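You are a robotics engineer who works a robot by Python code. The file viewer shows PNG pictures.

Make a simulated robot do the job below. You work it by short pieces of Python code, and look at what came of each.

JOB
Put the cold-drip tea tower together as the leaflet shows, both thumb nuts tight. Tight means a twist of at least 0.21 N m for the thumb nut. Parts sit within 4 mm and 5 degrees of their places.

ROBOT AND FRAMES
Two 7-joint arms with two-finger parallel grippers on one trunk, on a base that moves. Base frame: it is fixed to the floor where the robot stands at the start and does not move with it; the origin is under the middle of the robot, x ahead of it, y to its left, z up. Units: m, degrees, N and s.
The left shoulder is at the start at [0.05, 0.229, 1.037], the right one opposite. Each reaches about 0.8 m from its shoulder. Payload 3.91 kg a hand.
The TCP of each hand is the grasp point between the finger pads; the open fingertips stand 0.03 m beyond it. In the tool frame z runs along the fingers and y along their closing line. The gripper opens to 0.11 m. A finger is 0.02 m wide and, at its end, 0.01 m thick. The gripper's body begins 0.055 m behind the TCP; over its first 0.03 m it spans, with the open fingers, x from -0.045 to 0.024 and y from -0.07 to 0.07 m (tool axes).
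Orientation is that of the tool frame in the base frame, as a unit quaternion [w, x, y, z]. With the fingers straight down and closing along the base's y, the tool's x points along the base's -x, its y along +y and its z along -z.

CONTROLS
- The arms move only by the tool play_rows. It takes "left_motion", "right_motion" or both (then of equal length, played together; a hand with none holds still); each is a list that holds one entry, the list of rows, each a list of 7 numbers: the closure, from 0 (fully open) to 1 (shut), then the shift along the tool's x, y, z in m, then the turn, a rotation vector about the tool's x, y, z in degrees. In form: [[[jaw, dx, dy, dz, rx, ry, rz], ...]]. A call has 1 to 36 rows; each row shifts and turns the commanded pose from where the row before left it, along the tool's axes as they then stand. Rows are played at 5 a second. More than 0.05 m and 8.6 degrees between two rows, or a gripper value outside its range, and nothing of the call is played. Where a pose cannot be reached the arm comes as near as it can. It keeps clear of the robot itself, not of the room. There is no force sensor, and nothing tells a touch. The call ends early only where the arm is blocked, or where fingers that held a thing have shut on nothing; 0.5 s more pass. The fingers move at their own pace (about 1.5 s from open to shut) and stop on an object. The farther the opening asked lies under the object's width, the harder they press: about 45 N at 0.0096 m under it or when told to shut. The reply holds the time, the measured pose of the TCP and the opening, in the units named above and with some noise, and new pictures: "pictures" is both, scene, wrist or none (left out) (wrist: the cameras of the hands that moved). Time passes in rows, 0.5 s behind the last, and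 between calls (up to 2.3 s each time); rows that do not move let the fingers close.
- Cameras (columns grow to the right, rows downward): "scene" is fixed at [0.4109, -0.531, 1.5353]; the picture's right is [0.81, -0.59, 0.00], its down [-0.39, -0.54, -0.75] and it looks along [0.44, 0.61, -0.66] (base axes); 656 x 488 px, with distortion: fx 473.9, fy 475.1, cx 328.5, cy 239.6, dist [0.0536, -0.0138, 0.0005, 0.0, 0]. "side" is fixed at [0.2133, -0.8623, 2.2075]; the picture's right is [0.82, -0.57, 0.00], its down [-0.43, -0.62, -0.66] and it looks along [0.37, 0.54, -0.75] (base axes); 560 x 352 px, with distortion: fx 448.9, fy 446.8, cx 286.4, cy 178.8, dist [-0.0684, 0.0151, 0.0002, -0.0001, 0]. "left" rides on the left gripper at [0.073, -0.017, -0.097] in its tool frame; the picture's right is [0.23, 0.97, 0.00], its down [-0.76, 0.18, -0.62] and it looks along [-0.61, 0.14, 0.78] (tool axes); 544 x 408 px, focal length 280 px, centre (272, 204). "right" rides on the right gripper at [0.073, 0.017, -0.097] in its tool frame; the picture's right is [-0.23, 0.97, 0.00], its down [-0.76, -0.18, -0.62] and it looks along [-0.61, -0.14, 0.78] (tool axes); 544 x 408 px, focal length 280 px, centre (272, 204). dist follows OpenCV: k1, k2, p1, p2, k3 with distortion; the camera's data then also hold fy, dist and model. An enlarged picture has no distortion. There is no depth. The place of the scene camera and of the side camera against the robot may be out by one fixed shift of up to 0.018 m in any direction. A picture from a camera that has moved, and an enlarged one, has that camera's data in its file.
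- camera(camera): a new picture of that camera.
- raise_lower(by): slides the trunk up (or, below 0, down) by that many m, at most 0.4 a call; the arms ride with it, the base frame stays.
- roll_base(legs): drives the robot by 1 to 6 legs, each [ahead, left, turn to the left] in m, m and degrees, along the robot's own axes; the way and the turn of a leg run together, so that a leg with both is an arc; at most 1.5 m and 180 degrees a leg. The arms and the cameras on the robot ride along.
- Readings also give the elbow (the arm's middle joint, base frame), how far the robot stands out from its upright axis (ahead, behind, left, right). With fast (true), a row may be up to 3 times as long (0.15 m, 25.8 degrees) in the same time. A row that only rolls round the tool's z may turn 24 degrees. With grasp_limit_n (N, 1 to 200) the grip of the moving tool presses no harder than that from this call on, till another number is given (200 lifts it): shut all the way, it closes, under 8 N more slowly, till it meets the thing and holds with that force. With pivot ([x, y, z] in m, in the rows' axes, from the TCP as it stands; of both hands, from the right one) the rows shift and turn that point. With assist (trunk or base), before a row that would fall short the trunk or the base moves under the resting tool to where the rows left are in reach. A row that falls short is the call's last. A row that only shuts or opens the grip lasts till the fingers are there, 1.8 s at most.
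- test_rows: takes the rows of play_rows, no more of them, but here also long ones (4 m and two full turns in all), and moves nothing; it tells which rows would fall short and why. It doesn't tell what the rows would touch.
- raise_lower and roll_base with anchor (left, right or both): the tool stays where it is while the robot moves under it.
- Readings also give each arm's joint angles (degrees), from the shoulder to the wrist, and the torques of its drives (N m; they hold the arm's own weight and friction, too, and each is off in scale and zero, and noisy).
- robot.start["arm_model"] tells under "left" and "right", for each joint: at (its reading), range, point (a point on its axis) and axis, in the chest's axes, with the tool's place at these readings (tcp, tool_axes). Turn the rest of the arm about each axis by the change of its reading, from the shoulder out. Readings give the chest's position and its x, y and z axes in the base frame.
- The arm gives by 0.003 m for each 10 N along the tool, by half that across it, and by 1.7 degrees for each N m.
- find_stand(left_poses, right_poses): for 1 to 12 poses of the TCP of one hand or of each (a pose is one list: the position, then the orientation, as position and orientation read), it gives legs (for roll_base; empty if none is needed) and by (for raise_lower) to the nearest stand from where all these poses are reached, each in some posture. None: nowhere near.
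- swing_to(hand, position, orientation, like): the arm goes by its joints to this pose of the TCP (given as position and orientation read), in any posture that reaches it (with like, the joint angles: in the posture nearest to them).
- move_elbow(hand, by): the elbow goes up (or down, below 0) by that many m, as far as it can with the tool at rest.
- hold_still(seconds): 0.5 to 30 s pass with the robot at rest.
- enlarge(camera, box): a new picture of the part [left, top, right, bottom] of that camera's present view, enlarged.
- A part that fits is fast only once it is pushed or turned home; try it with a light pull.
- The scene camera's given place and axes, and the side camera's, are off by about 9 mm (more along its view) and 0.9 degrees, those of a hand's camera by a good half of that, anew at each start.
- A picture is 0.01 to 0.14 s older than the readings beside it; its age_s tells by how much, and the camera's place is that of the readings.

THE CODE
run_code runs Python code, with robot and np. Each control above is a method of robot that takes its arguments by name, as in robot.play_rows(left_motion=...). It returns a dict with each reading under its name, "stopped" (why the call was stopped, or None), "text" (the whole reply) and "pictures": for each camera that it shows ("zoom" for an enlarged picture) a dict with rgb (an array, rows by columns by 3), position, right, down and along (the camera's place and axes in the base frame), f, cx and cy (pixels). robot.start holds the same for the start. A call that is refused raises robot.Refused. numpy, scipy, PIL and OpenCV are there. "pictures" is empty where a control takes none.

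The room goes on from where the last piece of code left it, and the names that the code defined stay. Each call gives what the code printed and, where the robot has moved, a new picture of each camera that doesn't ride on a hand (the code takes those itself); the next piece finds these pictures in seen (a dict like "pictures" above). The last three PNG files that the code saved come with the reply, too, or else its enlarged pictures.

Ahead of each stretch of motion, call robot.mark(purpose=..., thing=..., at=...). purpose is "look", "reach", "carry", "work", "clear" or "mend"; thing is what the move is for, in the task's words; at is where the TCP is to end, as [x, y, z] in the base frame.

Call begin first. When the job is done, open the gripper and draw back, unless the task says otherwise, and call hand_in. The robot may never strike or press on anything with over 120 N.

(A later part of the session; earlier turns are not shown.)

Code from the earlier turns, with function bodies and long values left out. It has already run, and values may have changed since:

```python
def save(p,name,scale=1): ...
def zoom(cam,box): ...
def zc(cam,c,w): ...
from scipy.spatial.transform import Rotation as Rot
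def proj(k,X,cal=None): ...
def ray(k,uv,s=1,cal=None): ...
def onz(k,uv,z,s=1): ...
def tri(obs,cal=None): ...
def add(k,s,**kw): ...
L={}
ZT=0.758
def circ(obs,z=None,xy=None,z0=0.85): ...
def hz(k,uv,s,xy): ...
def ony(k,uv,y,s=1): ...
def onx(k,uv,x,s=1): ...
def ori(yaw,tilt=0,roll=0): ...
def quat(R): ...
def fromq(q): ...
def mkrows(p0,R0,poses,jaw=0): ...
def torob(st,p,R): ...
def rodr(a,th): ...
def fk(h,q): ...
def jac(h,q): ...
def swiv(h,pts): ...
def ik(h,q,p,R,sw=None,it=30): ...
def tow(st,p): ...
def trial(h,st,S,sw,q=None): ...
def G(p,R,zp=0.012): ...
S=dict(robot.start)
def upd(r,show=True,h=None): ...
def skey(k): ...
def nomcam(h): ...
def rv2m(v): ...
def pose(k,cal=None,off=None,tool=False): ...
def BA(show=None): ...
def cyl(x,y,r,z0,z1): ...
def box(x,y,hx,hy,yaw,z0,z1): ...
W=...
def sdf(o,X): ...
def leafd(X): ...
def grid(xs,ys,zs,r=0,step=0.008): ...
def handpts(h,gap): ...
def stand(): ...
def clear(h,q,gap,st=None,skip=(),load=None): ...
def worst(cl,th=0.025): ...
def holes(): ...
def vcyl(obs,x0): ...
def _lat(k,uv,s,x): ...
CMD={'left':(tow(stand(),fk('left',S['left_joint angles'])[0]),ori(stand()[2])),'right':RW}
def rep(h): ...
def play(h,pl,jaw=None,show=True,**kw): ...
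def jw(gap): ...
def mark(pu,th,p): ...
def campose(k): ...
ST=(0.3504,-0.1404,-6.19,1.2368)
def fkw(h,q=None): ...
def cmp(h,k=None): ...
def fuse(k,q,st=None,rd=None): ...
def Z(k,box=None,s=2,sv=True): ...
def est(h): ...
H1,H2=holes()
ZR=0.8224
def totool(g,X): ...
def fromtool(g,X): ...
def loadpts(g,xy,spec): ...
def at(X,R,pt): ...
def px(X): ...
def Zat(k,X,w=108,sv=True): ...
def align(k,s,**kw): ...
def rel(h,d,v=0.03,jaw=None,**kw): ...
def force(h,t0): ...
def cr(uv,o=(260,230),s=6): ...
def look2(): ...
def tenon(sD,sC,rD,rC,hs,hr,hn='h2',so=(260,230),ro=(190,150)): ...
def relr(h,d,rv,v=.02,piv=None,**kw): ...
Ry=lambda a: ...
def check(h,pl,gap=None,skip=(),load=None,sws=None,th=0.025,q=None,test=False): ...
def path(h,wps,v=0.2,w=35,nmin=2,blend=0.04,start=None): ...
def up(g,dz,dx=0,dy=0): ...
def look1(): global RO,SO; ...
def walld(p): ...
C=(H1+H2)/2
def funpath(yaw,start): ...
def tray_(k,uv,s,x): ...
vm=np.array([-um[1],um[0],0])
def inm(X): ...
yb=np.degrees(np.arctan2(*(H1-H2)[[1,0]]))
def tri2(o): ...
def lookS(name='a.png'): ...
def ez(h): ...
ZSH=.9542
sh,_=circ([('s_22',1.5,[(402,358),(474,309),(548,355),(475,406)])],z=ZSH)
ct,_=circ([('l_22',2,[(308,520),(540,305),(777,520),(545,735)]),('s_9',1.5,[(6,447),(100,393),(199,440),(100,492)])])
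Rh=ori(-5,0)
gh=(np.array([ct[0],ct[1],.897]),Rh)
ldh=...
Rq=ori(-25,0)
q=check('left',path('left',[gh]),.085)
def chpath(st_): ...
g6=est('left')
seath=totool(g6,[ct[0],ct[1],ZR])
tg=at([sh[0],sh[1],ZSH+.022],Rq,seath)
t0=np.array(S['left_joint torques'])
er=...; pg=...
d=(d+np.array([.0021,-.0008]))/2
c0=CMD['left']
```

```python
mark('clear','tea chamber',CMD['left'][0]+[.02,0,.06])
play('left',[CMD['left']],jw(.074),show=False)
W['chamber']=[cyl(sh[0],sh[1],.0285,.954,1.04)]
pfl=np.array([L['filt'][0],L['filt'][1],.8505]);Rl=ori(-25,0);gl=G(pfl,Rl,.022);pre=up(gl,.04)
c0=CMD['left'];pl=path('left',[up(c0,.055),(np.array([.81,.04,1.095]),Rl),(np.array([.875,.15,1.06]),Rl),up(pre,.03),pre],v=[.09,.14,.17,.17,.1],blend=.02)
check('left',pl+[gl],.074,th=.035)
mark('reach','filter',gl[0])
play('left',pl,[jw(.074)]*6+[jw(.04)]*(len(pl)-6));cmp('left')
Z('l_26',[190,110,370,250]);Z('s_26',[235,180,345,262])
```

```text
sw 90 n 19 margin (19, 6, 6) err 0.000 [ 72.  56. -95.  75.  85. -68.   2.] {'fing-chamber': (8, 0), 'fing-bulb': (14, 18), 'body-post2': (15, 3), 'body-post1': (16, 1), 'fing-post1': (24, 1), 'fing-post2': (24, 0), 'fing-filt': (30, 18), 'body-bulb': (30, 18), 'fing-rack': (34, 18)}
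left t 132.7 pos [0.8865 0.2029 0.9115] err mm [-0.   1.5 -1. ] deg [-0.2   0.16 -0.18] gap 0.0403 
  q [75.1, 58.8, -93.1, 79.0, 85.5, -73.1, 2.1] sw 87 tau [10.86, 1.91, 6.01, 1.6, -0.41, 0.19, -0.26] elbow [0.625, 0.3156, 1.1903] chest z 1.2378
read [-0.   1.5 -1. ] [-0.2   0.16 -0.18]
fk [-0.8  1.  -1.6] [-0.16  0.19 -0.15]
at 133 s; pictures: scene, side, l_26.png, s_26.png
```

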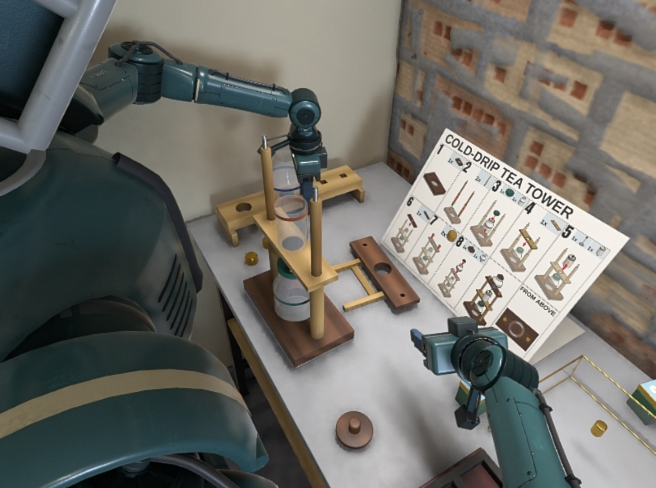

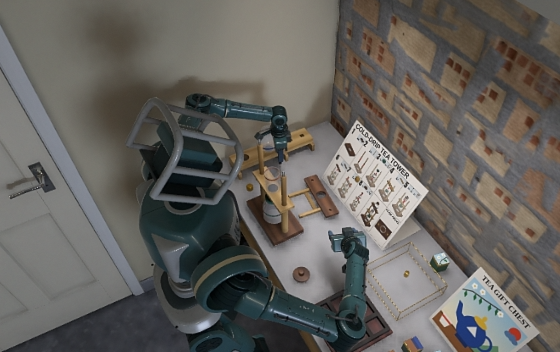

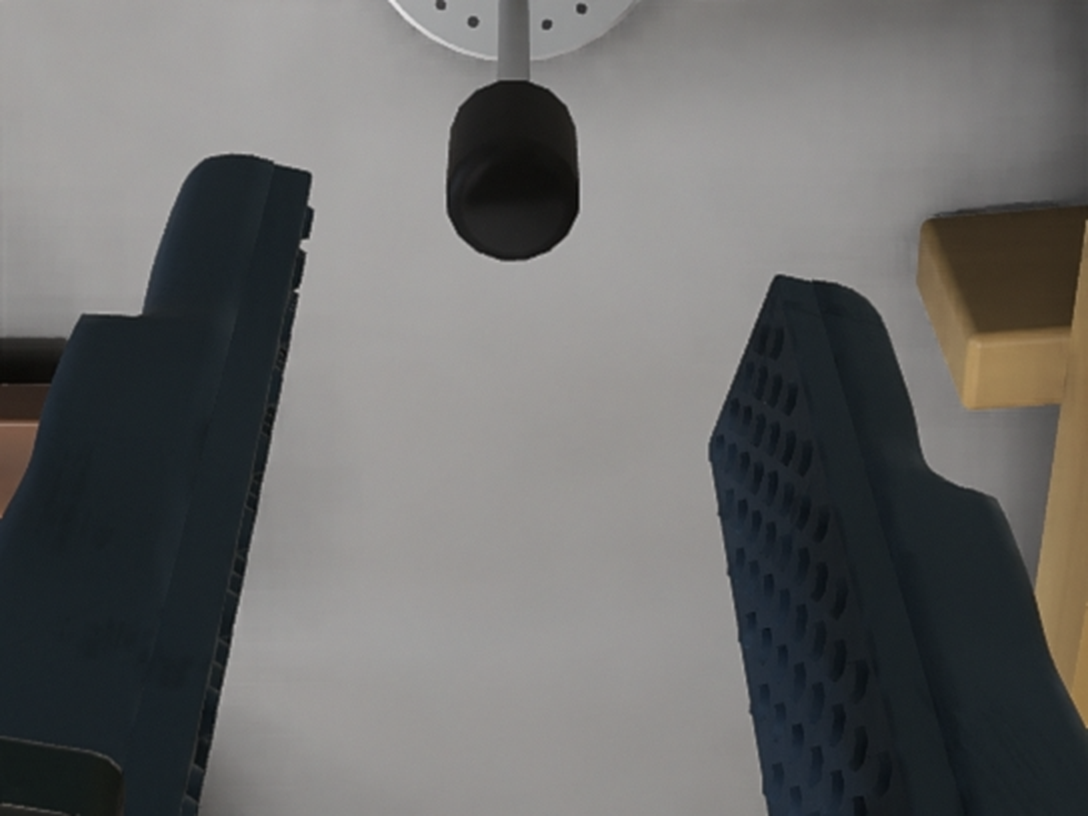

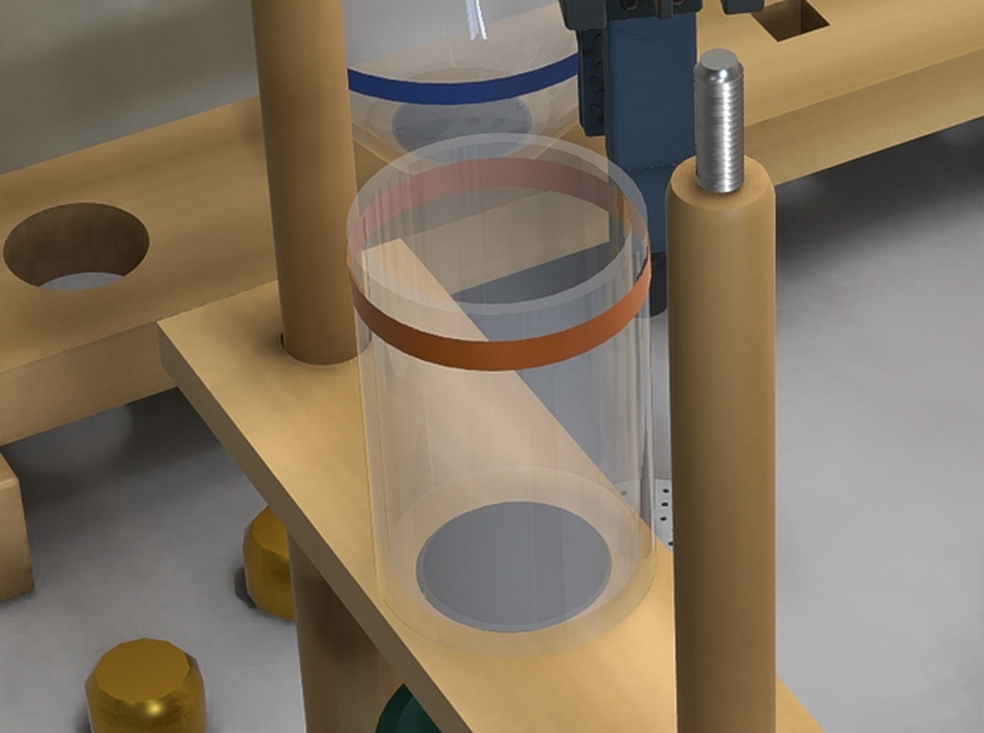

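```python
k_=tri([('l_26',(513,202),2),('s_22',(569,120),1.5)]);print(k_,L['filt'],onz('l_26',(513,202),.858,2))
cm,_=circ([('s_26',1.5,[(346,225),(497,132),(649,220),(498,315)])],z=1.0402);print(cm,circ([('s_26',1.5,[(346,225),(497,132),(649,220),(498,315)])],xy=sh[:2],z0=1.04))
pfl[:2]=(k_[:2]+L['filt'][:2])/2; gl=G(pfl,Rl,.022)
play('left',path('left',[up(gl,.0012,.0006,-.0011)],v=.07))
play('left',[CMD['left']],1.0,grasp_limit_n=25);cmp('left');g7=est('left');Z('l_27',[190,40,370,260],s=1)
botf=totool(g7,[pfl[0],pfl[1],ZT]);print(botf);botf[1]=0
ldl=np.vstack([loadpts(gl,pfl[:2]+[.02*np.cos(a),.02*np.sin(a)],[(.761,.0035)]) for a in np.arange(0,6.28,.4)])
tg=at([sh[0],sh[1],1.0402+.005],Rl,botf)
pl=path('left',[up(gl,.08),(np.array([.85,.09,1.16]),Rl),(np.array([.80,.035,1.19]),Rl),up(tg,.022),tg],v=[.12,.18,.15,.1,.035],blend=.025)
check('left',pl,.014,skip=['filt','table'],load=ldl,th=.03,test=True)
if S['left_finger_gap']>.01:
    mark('carry','filter',tg[0]-[0,0,.087])
    play('left',pl);cmp('left');t0=np.array(S['left_joint torques']);print(fromtool(est('left'),botf)-sh[:3])
    Z('l_28',[200,10,360,130]);Z('s_28',[235,170,345,252])
```

```text
[0.886  0.2015 0.8589] [0.8865 0.2014 0.8581] [0.886  0.2015 0.858 ]
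[0.7409 0.0264 1.0402 0.0282] (array([0.7401, 0.0262, 1.0406, 0.0281]), 0.58)
left t 134.4 pos [0.8866 0.2011 0.8718] err mm [-0.2  0.7 -1.9] deg [-0.2   0.16 -0.07] gap 0.0403 
  q [70.7, 56.3, -93.4, 75.0, 84.5, -68.5, 1.1] sw 89 tau [10.74, 1.81, 6.08, 1.57, -0.2, 0.16, -0.33] elbow [0.6295, 0.3066, 1.1753] chest z 1.2379
left t 136.0 pos [0.8867 0.201  0.8716] err mm [-0.1  0.6 -2.1] deg [-0.2   0.16 -0.07] gap 0.0127 
  q [70.7, 56.3, -93.4, 75.0, 84.5, -68.5, 1.1] sw 89 tau [11.61, 2.31, 5.61, 1.19, -0.37, 0.15, -0.28] elbow [0.6295, 0.3066, 1.1753] chest z 1.2379
read [-0.1  0.6 -2.1] [-0.2   0.16 -0.07]
fk [-0.6  1.8 -2.1] [-0.13  0.07 -0.14]
[-0.0001 -0.0001  0.1136]
sw 88 n 22 margin (8, 6, 13) err 0.000 [ 101.   55.  -80.  120.  105. -103.   49.] {'load-chamber': (4, 21)}
every row is in reach
left t 140.8 pos [0.7381 0.0292 1.1573] err mm [-1.9  2.9 -1.5] deg [-0.14 -0.09 -0.07] gap 0.0126 
  q [101.0, 55.3, -80.3, 120.8, 105.2, -102.6, 48.8] sw 88 tau [9.08, -0.48, 5.73, 0.25, -0.33, 0.29, -0.35] elbow [0.6356, 0.3006, 1.2779] chest z 1.2373
read [-1.9  2.9 -1.5] [-0.14 -0.09 -0.07]
fk [-2.1  2.5 -0.9] [-0.04 -0.09 -0.12]
[-0.0018  0.0025  0.0899]
at 141 s; pictures: scene, side, l_27.png, l_28.png, s_28.png
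```

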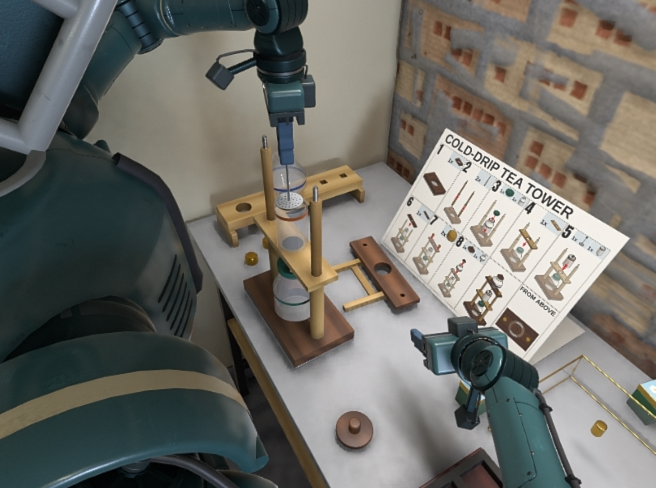

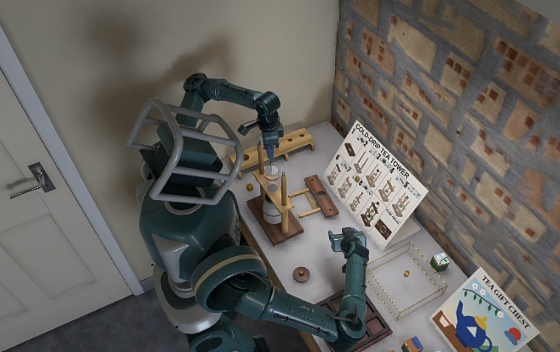

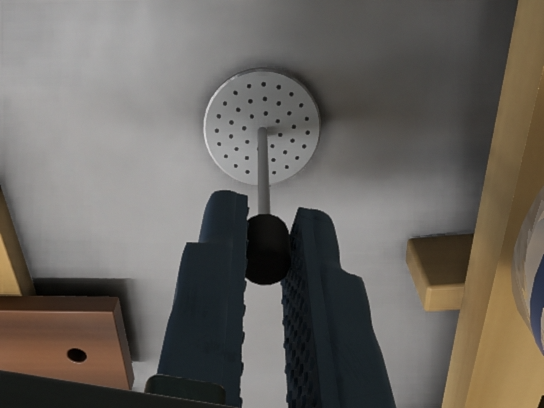

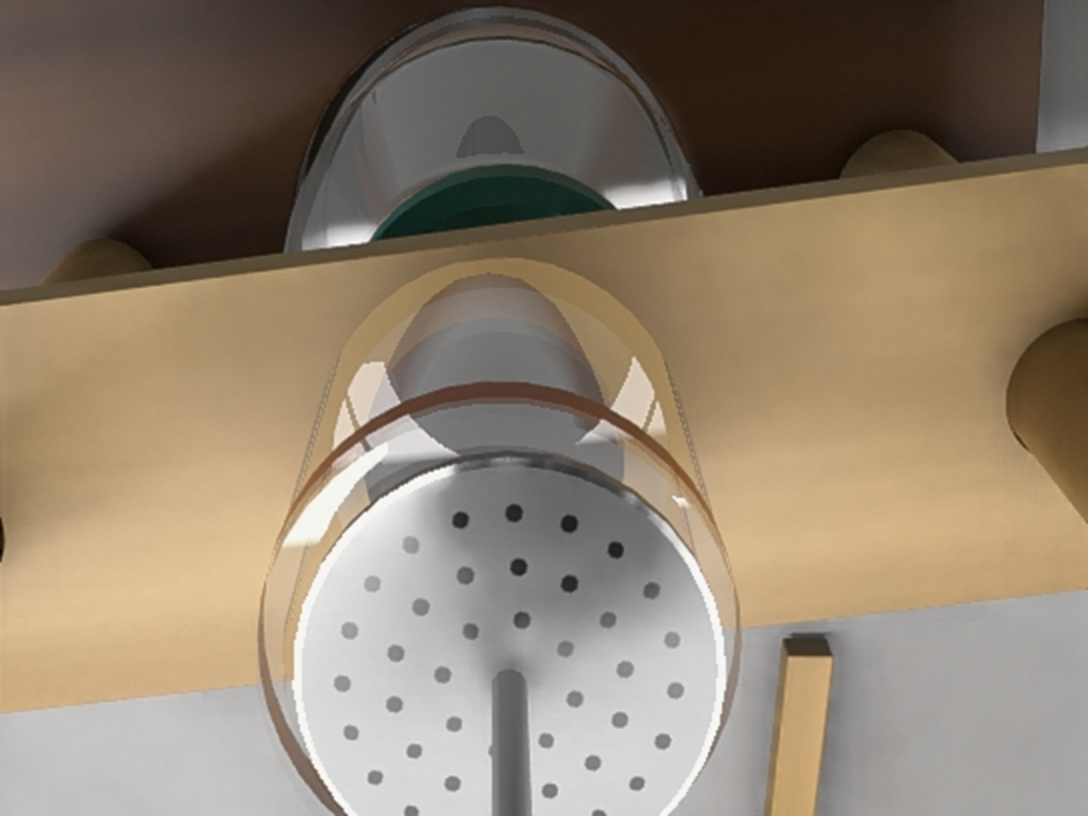

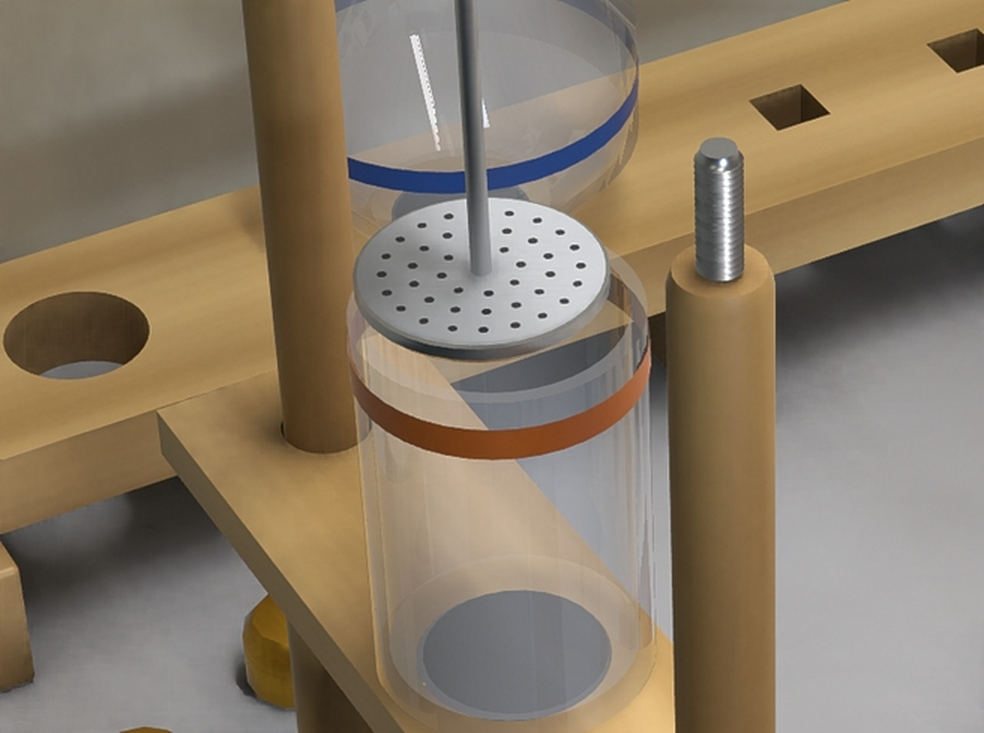

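```python
dc,e_=tri2([('l_28',(509,687),2),('s_28',(481.5,271),1.5)]);bd,er=circ([('l_28',2,[(259,620),(500,382),(739,610),(330,453),(680,466)]),('s_28',1.5,[(350,375),(502,459),(651,365),(400,436),(600,432)])],z0=1.03);print(dc,e_,bd,er)
d=bd[:2]-dc[:2];print(d)
if np.abs(d).max()<.004:
    rel('left',[d[0],d[1],-.0025],v=.02);cmp('left');Z('l_28',[200,30,360,150],s=1.5);Z('s_28',[235,170,345,252])
```

```text
[0.7388 0.028  1.0491] [array([-0. ,  0.1]), array([-0.1,  0. ])] [0.741  0.0264 1.0277 0.0284] 0.32
[ 0.0021 -0.0016]
left t 141.5 pos [0.7413 0.0265 1.1553] err mm [-0.9  1.8 -1. ] deg [-0.14 -0.09 -0.07] gap 0.0126 
  q [100.7, 54.9, -80.5, 120.3, 104.8, -102.4, 48.6] sw 88 tau [8.66, -1.55, 5.58, -0.54, -0.3, 0.22, -0.28] elbow [0.6387, 0.3012, 1.2737] chest z 1.2373
read [-0.9  1.8 -1. ] [-0.14 -0.09 -0.07]
fk [-1.6  2.7 -0.5] [-0.04 -0.02 -0.14]
at 142 s; pictures: scene, side, l_28.png, s_28.png
```

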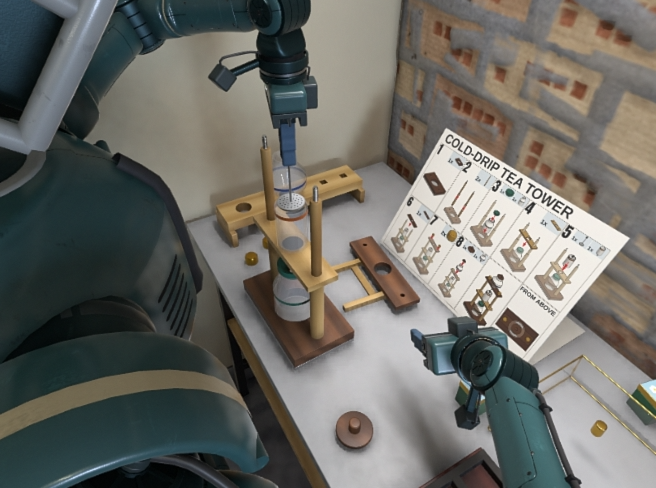

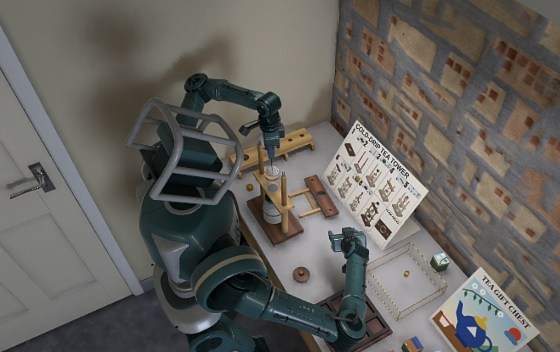

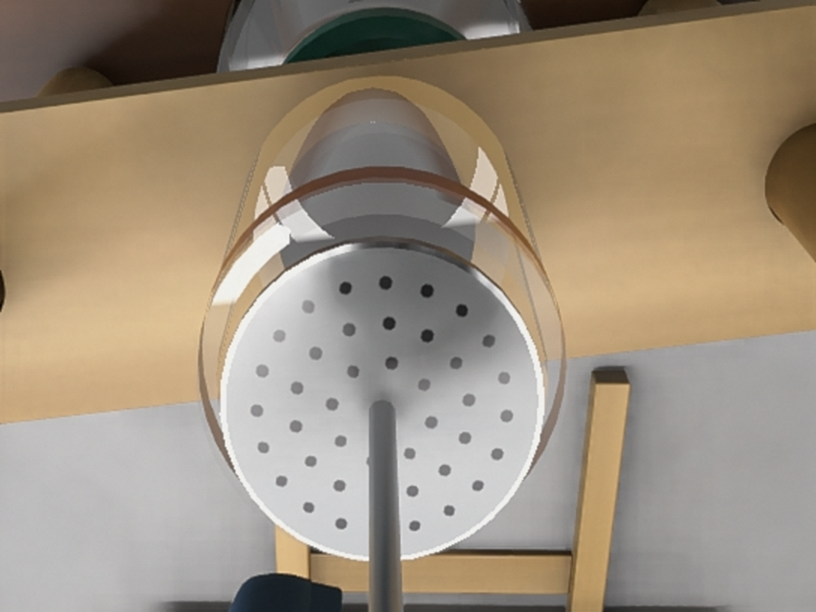

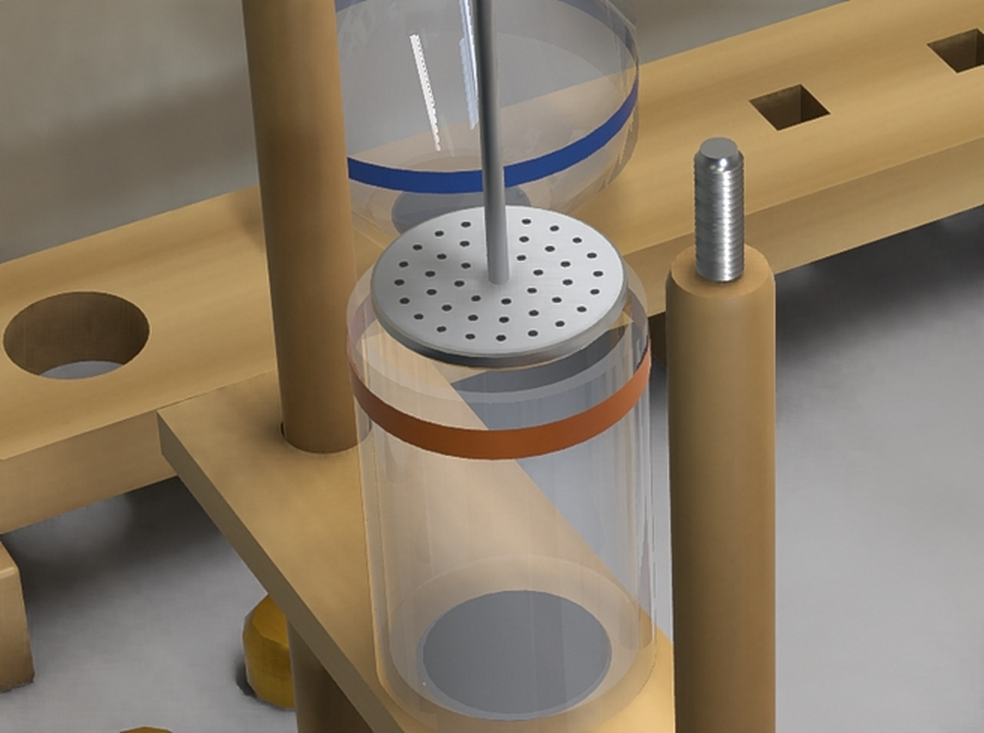

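```python
rel('left',[0,0,-.007],v=.025,show=False);print(force('left',t0),ez('left'))
if ez('left')<.0008:
    rel('left',[0,0.0004,-.074],v=.06);t0=np.array(S['left_joint torques']);print(ez('left'),fromtool(est('left'),botf)-sh[:3])
    if ez('left')<.0008:
        rel('left',[0,0,-.005],v=.02);print(force('left',t0),ez('left'),fromtool(est('left'),botf)-sh[:3])
Z('l_29',[190,40,370,260],s=1);Z('s_29',[235,180,345,262])
```

```text
[ 0.4  0.4 -0.2] -0.0012183936706740006
left t 144.6 pos [0.741  0.0269 1.0747] err mm [-1.2  1.8 -0.6] deg [-0.14 -0.09 -0.07] gap 0.0126 
  q [91.9, 56.8, -86.8, 124.0, 93.5, -93.3, 48.5] sw 91 tau [8.7, -0.01, 6.22, 0.79, -0.34, 0.22, -0.32] elbow [0.6377, 0.3094, 1.2446] chest z 1.2385
-0.0017795141751002497 [0.0012 0.0006 0.0057]
left t 145.4 pos [0.7413 0.0261 1.0723] err mm [-0.9  1.   2. ] deg [-0.14 -0.09 -0.07] gap 0.0126 
  q [91.6, 56.8, -86.9, 124.0, 93.1, -93.1, 48.5] sw 91 tau [8.24, -1.08, 4.85, 0.83, -0.31, 0.08, -0.18] elbow [0.6397, 0.3072, 1.2402] chest z 1.2386
[-0.4  0.3 -3. ] 0.0009984689113493594 [0.0016 0.0005 0.0035]
at 145 s; pictures: scene, side, l_29.png, s_29.png
```

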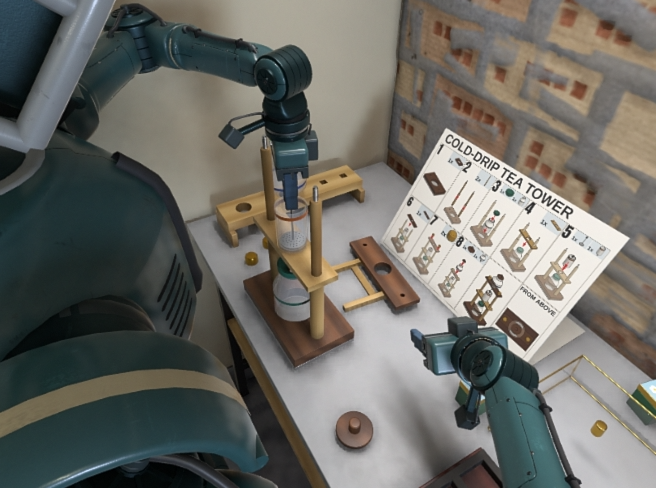

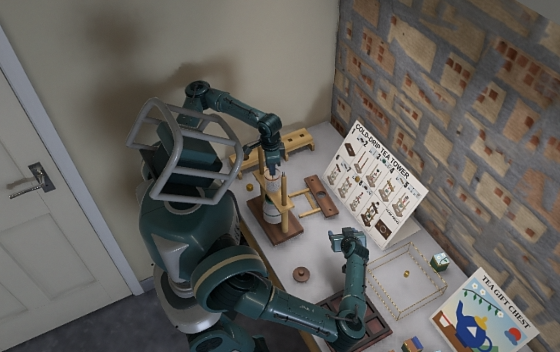

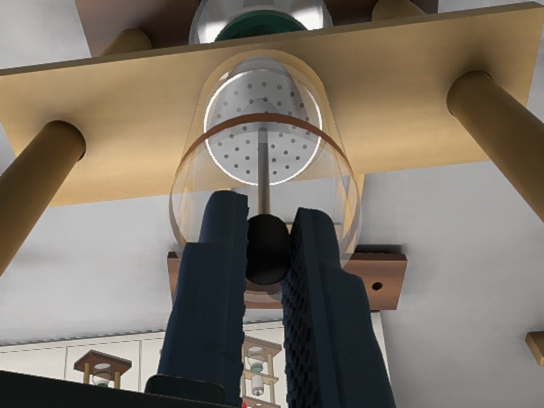

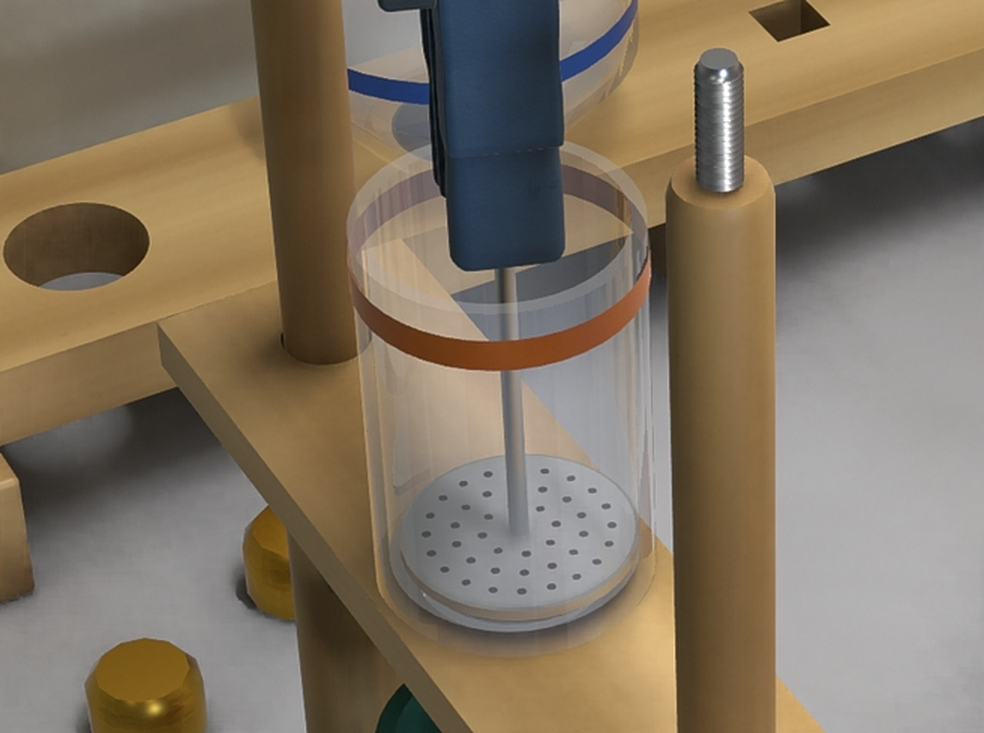

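```python
mark('clear','filter',[.862,.14,1.09])
play('left',[up(CMD['left'],.001)],jw(.022),show=False)
W['filt']=[cyl(sh[0],sh[1],.007,.96,1.058)]
c0=CMD['left'];pl=path('left',[up(c0,.035),(np.array([.81,.04,1.11]),Rl),(np.array([.862,.14,1.09]),Rl)],v=[.08,.14,.16],blend=.015)
check('left',pl,.05);play('left',pl,[jw(.022)]*3+[jw(.055)]*(len(pl)-3))
ST0=ST;STn=(0.356,-0.16,8.8,ST[3])
for h in('left','right'): print(h,worst([clear(h,S[h+'_joint angles'],S[h+'_finger_gap'],tuple(np.array(ST0)+(np.array(STn)-ST0)*t)) for t in np.linspace(0,1,10)],.06),tow(STn,fk(h,S[h+'_joint angles'])[0]))
ut=L['t1']-L['t2'];print(np.linalg.norm(ut));ut/=np.linalg.norm(ut);yt=np.degrees(np.arctan2(ut[1],ut[0]));print(yt)
Rt=ori(yt,52);pt=L['t2']+ut*.011;pt[2]=.7795;gt=G(pt,Rt,.02)
trial('right',STn,[up(gt,.035),gt,up(gt,.3,-.06),(np.array([.733,-.062,1.14]),ori(yb,52))],None,S['right_joint angles'])
trial('left',STn,[(np.array([.803,.241,.79]),ori(-10)),(np.array([.803,.241,1.16]),ori(-10)),(np.array([.733,-.059,1.15]),ori(-10)),(np.array([.743,.217,.79]),ori(-10)),(np.array([.747,.11,1.15]),ori(-10))],None,S['left_joint angles'])
Z('s_30',[235,120,345,260])
```

```text
sw 78 n 11 margin (17, 6, 4) err 0.000 [ 93.  60. -86.  95.  92. -96.  16.] {'fing-chamber': (4, 0), 'body-post1': (15, 0), 'body-post2': (15, 0), 'fing-filt': (18, 1)}
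left t 148.7 pos [0.8603 0.143  1.0894] err mm [-1.7  3.  -0.6] deg [-0.14 -0.09 -0.07] gap 0.0548 
  q [92.0, 60.6, -85.2, 94.9, 91.5, -96.3, 15.5] sw 78 tau [10.81, -0.78, 6.84, 1.38, -0.38, 0.11, -0.26] elbow [0.6199, 0.3228, 1.2444] chest z 1.2383
left {'fore-wall': (45, 9), 'body-post2': (47, 4)} [0.7758 0.2461 1.0886]
right {} [ 0.8669 -0.1363  0.8984]
0.16994160529966587
77.78224196743155
[ 0.94 -0.08  0.83] [ 52  16 -75  51 110 -35 -68] e0.000 m 39 [ 0.69 -0.41  1.06] w0.85
[ 0.94 -0.08  0.79] [ 49  11 -70  40 113 -36 -79] e0.000 m 33 [ 0.68 -0.38  1.04] w0.82
[ 0.88 -0.08  1.09] [ 83  36 -86  98  94 -39 -12] e0.000 m 46 [ 0.72 -0.5   1.21] w0.94
[ 0.73 -0.06  1.14] [ 90  38 -86 123  82 -42  13] e0.000 m 21 [ 0.72 -0.51  1.24] w0.95
[0.8  0.24 0.79] [ 63  44 -95  67  80 -61   8] e0.000 m 51 [0.55 0.3  1.13] w0.16
[0.8  0.24 1.16] [ 100   53  -84   85   95 -105   14] e0.000 m 10 [0.53 0.34 1.27] w0.12
[ 0.73 -0.06  1.15] [100  24 -83 106 103 -98  65] e0.000 m 16 [0.64 0.22 1.29] w0.23
[0.74 0.22 0.79] [  65   52 -102   86   75  -58   21] e0.000 m 44 [0.52 0.33 1.14] w0.13
[0.75 0.11 1.15] [ 101   49  -85  108  101 -101   41] e0.000 m 14 [0.55 0.33 1.28] w0.14
at 149 s; pictures: scene, side, s_30.png
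```

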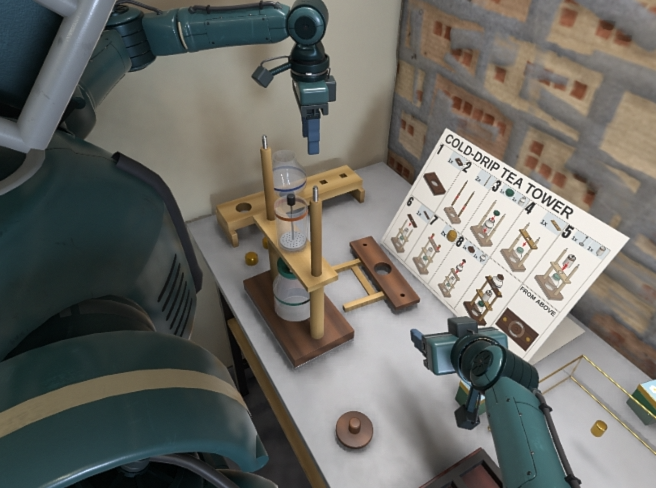

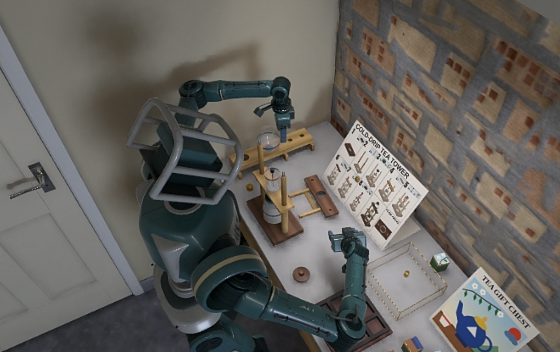

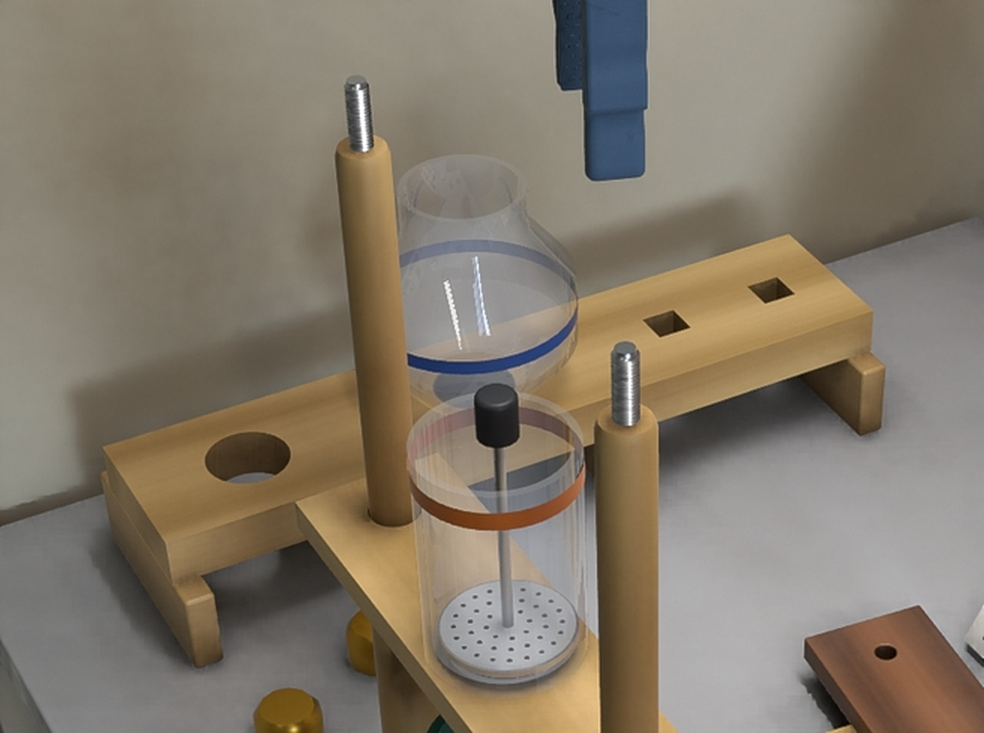

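```python
mark('reach','dark top plate',gt[0])
r=upd(robot.roll_base(legs=[[0.005,-0.02,15]]))
ST=stand();print(ST)
def restand(old,new):
    for h in CMD:
        p,R=torob(old,*CMD[h]);CMD[h]=(tow(new,p),Rot.from_euler('z',new[2],degrees=True)*R)
ST=ST[:3]+(1.2372,);restand(ST0[:3]+(1.2372,),ST)
cmp('left');cmp('right');Z('r_31',s=1.5);Z('l_31',s=1.5)
```

```text
time: 150.1
left_position: [0.773, 0.2468, 1.0897]
left_orientation: [0.0, 0.085, 0.996, 0.0]
left_finger_gap: 0.0548
left_joint angles: [92.0, 60.6, -85.2, 94.9, 91.5, -96.3, 15.5]
left_joint torques: [11.12, -0.96, 6.28, 0.66, -0.34, 0.01, -0.32]
left_elbow: [0.4935, 0.3586, 1.2421]
right_position: [0.8658, -0.135, 0.8996]
right_orientation: [0.341, -0.567, 0.697, 0.277]
right_finger_gap: 0.0723
right_joint angles: [57.4, 39.3, -84.4, 89.0, 95.7, -27.2, -38.9]
right_joint torques: [11.3, 1.43, 6.28, 2.15, 0.31, 0.59, -0.09]
right_elbow: [0.6788, -0.5215, 1.1036]
trunk travel left (down, up): [-0.458, 0.045]
robot x, y, heading: [0.354, -0.1589, 9.2]
stands out: [0.562, 0.295, 0.552, 0.475]
chest position: [0.3542, -0.1612, 1.2376]
chest axes: [[0.9875, 0.1578, 0.0], [-0.1578, 0.9875, 0.0004], [0.0001, -0.0004, 1.0]]
(0.3542, -0.1612, np.float64(9.07896200758265), 1.2376)
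read [-0.9  2.8 -0.3] [ 0.    0.   -0.02]
fk [-1.9  2.9 -1. ] [-0.02 -0.14 -0.12]
read [ 0.8  0.4 -0.4] [ 0.1  -0.05 -0.03]
fk [-0.3  0.2 -1.4] [0.2  0.02 0.02]
at 150 s; pictures: scene, side, r_31.png, l_31.png
```

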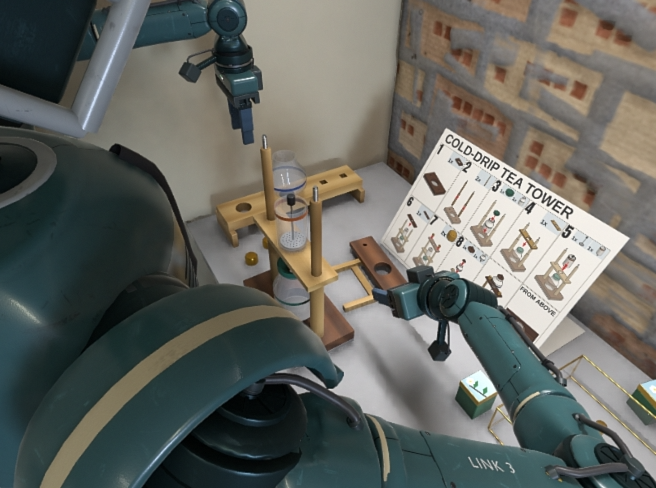

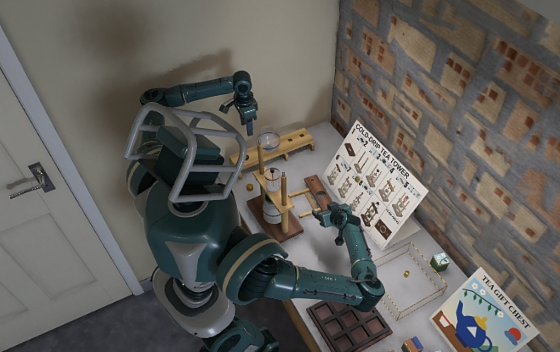

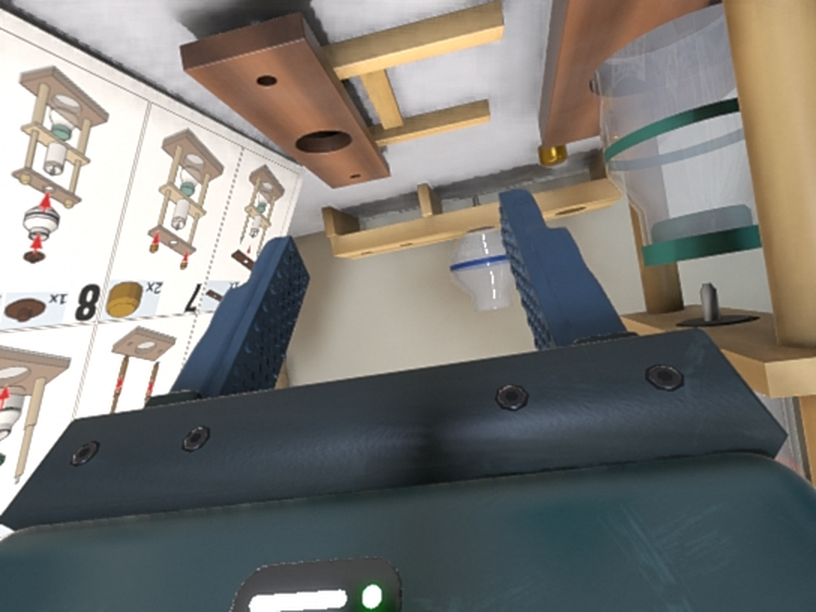

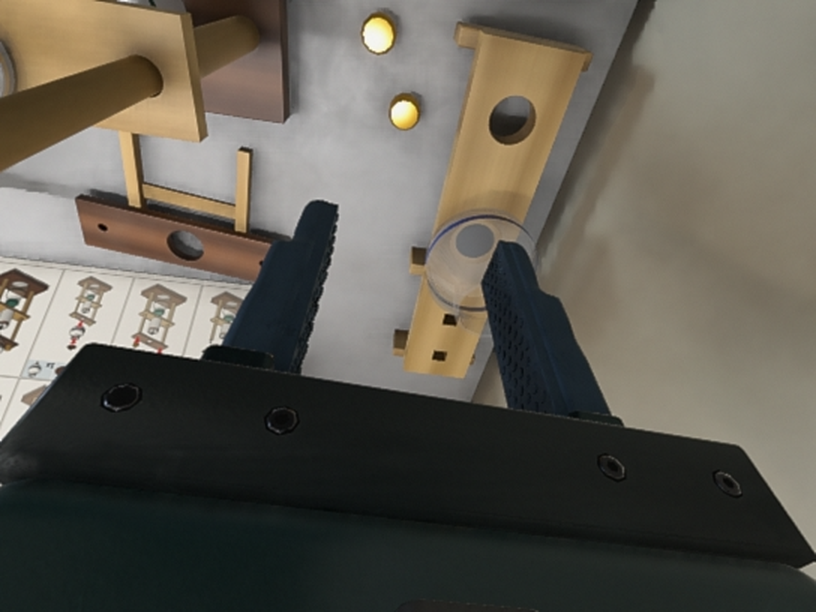

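```python
print(hz('r_31',(266.5,81),1.5,L['t2']),hz('r_31',(355,176),1.5,L['t1']))
CH=[stand()]
pl=path('right',[up(gt,.035,-.004,-.012),up(gt,.0008)],v=[.14,.05],blend=.015)
check('right',pl,.072,th=.03)
play('right',pl);cmp('right');CH.append(stand())
Z('r_32',[130,80,430,305],s=1.5)
play('right',[CMD['right']],1.0);cmp('right');CH.append(stand());g8=est('right')
Z('r_33',[190,110,390,260]);print(np.array(CH))
```

```text
(0.7852, -0.0006) (0.7849, -0.0006)
sw 70 n 10 margin (34, 2, 8) err 0.000 [ 49.  11. -70.  39. 114. -37. -79.] {'fing-rails': (6, 9), 'fing-top': (6, 6), 'fing-table': (8, 9), 'cam-table': (16, 9), 'fing-leaf': (29, 9)}
right t 153.0 pos [ 0.9358 -0.0802  0.7915] err mm [ 0.4  0.5 -1.1] deg [0.22 0.04 0.06] gap 0.0723 
  q [48.5, 9.8, -67.7, 37.9, 112.1, -37.6, -80.3] sw 67 tau [14.02, -1.73, 3.61, 2.76, 0.5, 0.01, -0.09] elbow [0.6794, -0.3765, 1.0398] chest z 1.2376
read [ 0.4  0.5 -1.1] [0.22 0.04 0.06]
fk [-0.4  0.1 -2.8] [0.29 0.05 0.1 ]
right t 154.1 pos [ 0.9359 -0.0801  0.7918] err mm [ 0.5  0.6 -0.8] deg [0.34 0.06 0.16] gap 0.0579 
  q [48.6, 9.7, -67.7, 37.8, 112.1, -37.6, -80.3] sw 67 tau [13.55, -1.45, 3.23, 2.52, 0.48, 0.04, -0.05] elbow [0.6794, -0.3765, 1.0398] chest z 1.2376
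read [ 0.5  0.6 -0.8] [0.34 0.06 0.16]
fk [ 0.2  0.8 -2.1] [ 0.31 -0.01  0.1 ]
[[ 0.3542 -0.1612  9.079   1.2376]
 [ 0.3541 -0.1608  9.1025  1.2376]
 [ 0.3541 -0.1608  9.1025  1.2376]]
at 154 s; pictures: scene, side, r_32.png, r_33.png
```

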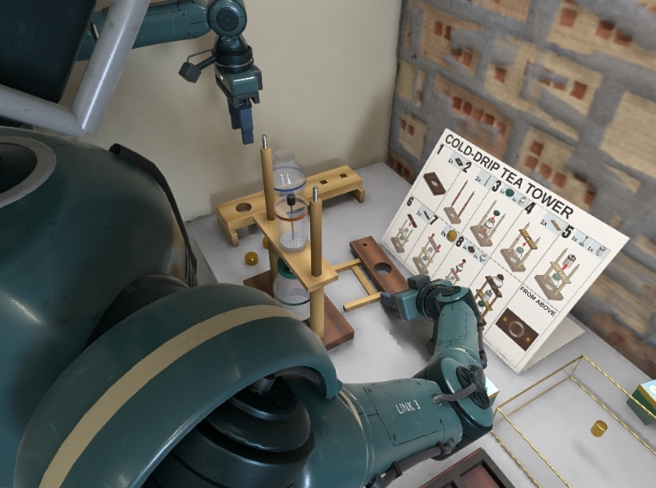

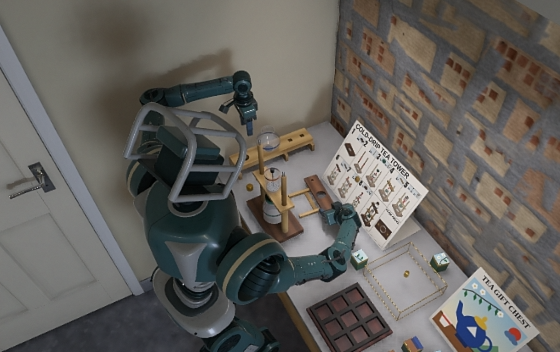

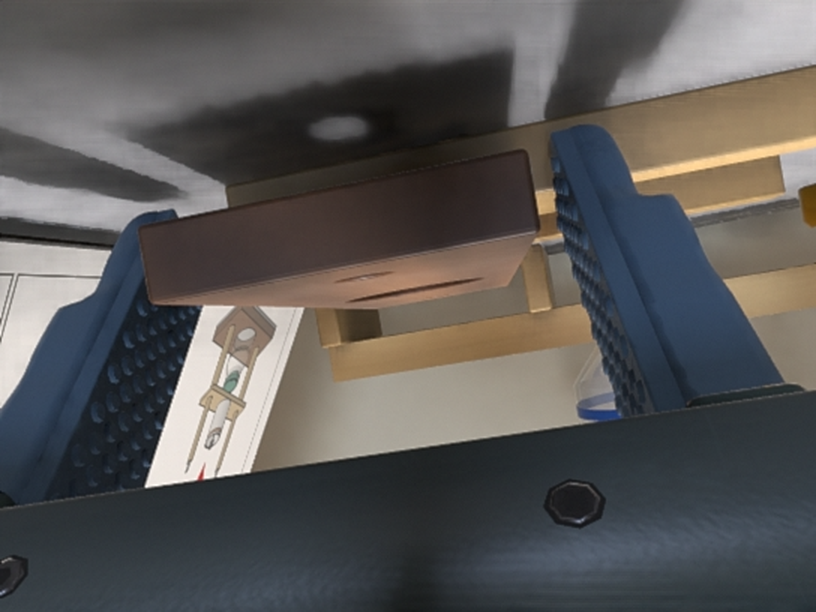

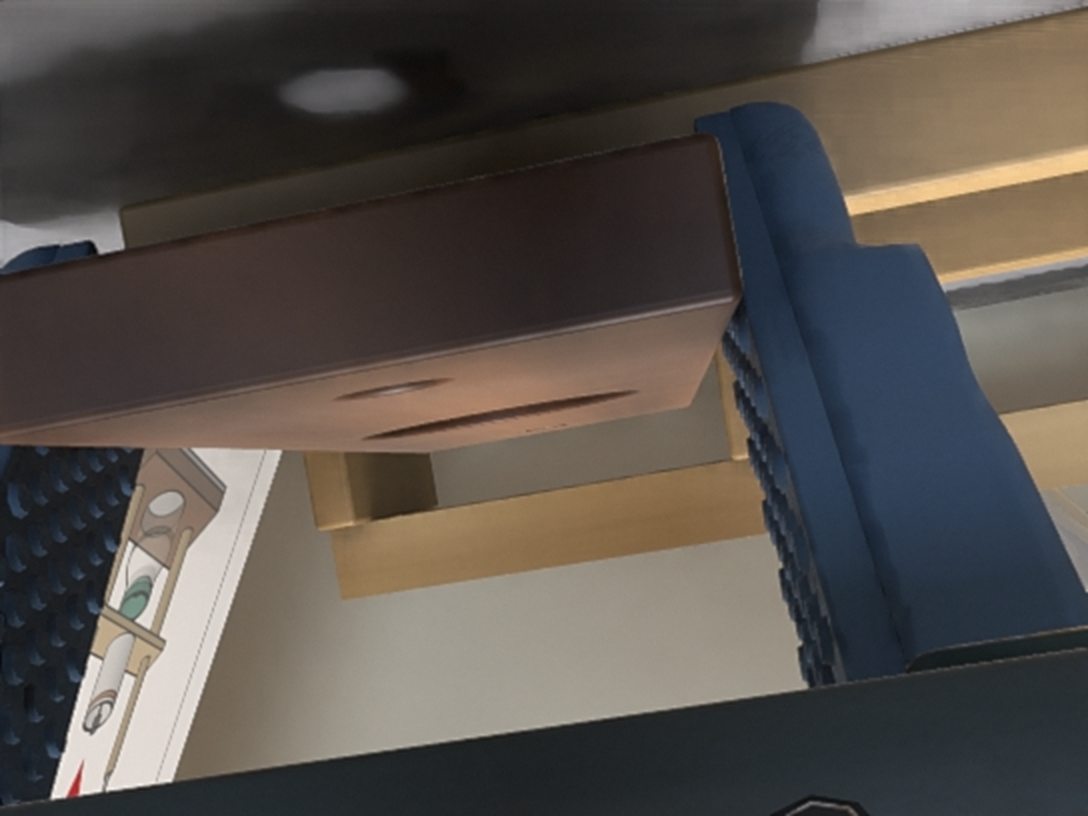

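```python
ST=(0.3542,-0.1609,9.09,1.2376);g8=est('right')
t2t=totool(g8,L['t2']+[0,0,.0004]);t1t=totool(g8,L['t1']+[0,0,.0004]);print(t2t,t1t);t2t[1]=t1t[1]=0
SF=onz('s_30',(356.5,80),1.129,1.5);SN=onz('s_30',(625,347),1.129,1.5);print(SF-H1,SN-H2)
ys=np.degrees(np.arctan2(*(SF-SN)[[1,0]]))
Rq=ori(ys-.2,52.1);tg=at(SN+[0,-.0005,.0155],Rq,t2t)
ldt=np.array([list(totool(g8,L['t2']+ut*a+vm*b-[0,0,.006]))+[.006] for a in np.linspace(-.017,.187,20) for b in(-.023,.023)])
pl=path('right',[up(gt,.05),(np.array([.85,-.07,1.15]),ori(82,52)),up(tg,.028,.05),up(tg,.018),tg],v=[.08,.19,.14,.08,.03],blend=.02)
check('right',pl,.058,skip=['top','rails'],load=ldt,th=.03)
mark('carry','dark top plate',tg[0]-[0,0,.028])
play('right',pl);cmp('right');t0=np.array(S['right_joint torques']);e=est('right');print(fromtool(e,t2t)-SN,fromtool(e,t1t)-SF)
Z('r_34',[190,60,390,210]);Zat('s_34',SF+[0,-.02,0])
```

```text
[0.0032 0.     0.0071] [-0.1007 -0.0003  0.1416]
[ 0.0003 -0.0007  0.3368] [-0.     -0.0003  0.3368]
sw 97 n 23 margin (21, 4, 19) err 0.000 [ 88.  38. -81. 123.  82. -46.  13.] {'load-post2': (10, 22), 'load-post1': (11, 22), 'fing-table': (11, 0), 'load-table': (17, 0), 'cam-table': (19, 0), 'fing-post1': (21, 22)}
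right t 159.0 pos [ 0.7323 -0.0651  1.1503] err mm [ 0.  -1.9 -1.1] deg [0.2  0.13 0.22] gap 0.0579 
  q [89.8, 38.3, -83.4, 122.8, 83.8, -43.9, 12.4] sw 99 tau [10.84, 0.24, 6.72, -0.55, -0.15, 1.01, -0.05] elbow [0.7205, -0.5121, 1.2367] chest z 1.236
read [ 0.  -1.9 -1.1] [0.2  0.13 0.22]
fk [ 0.5 -0.8  1.6] [0.26 0.22 0.28]
[ 0.0004 -0.0015  0.0164] [ 0.0003 -0.0008  0.0165]
at 159 s; pictures: scene, side, r_34.png, s_34.png
```

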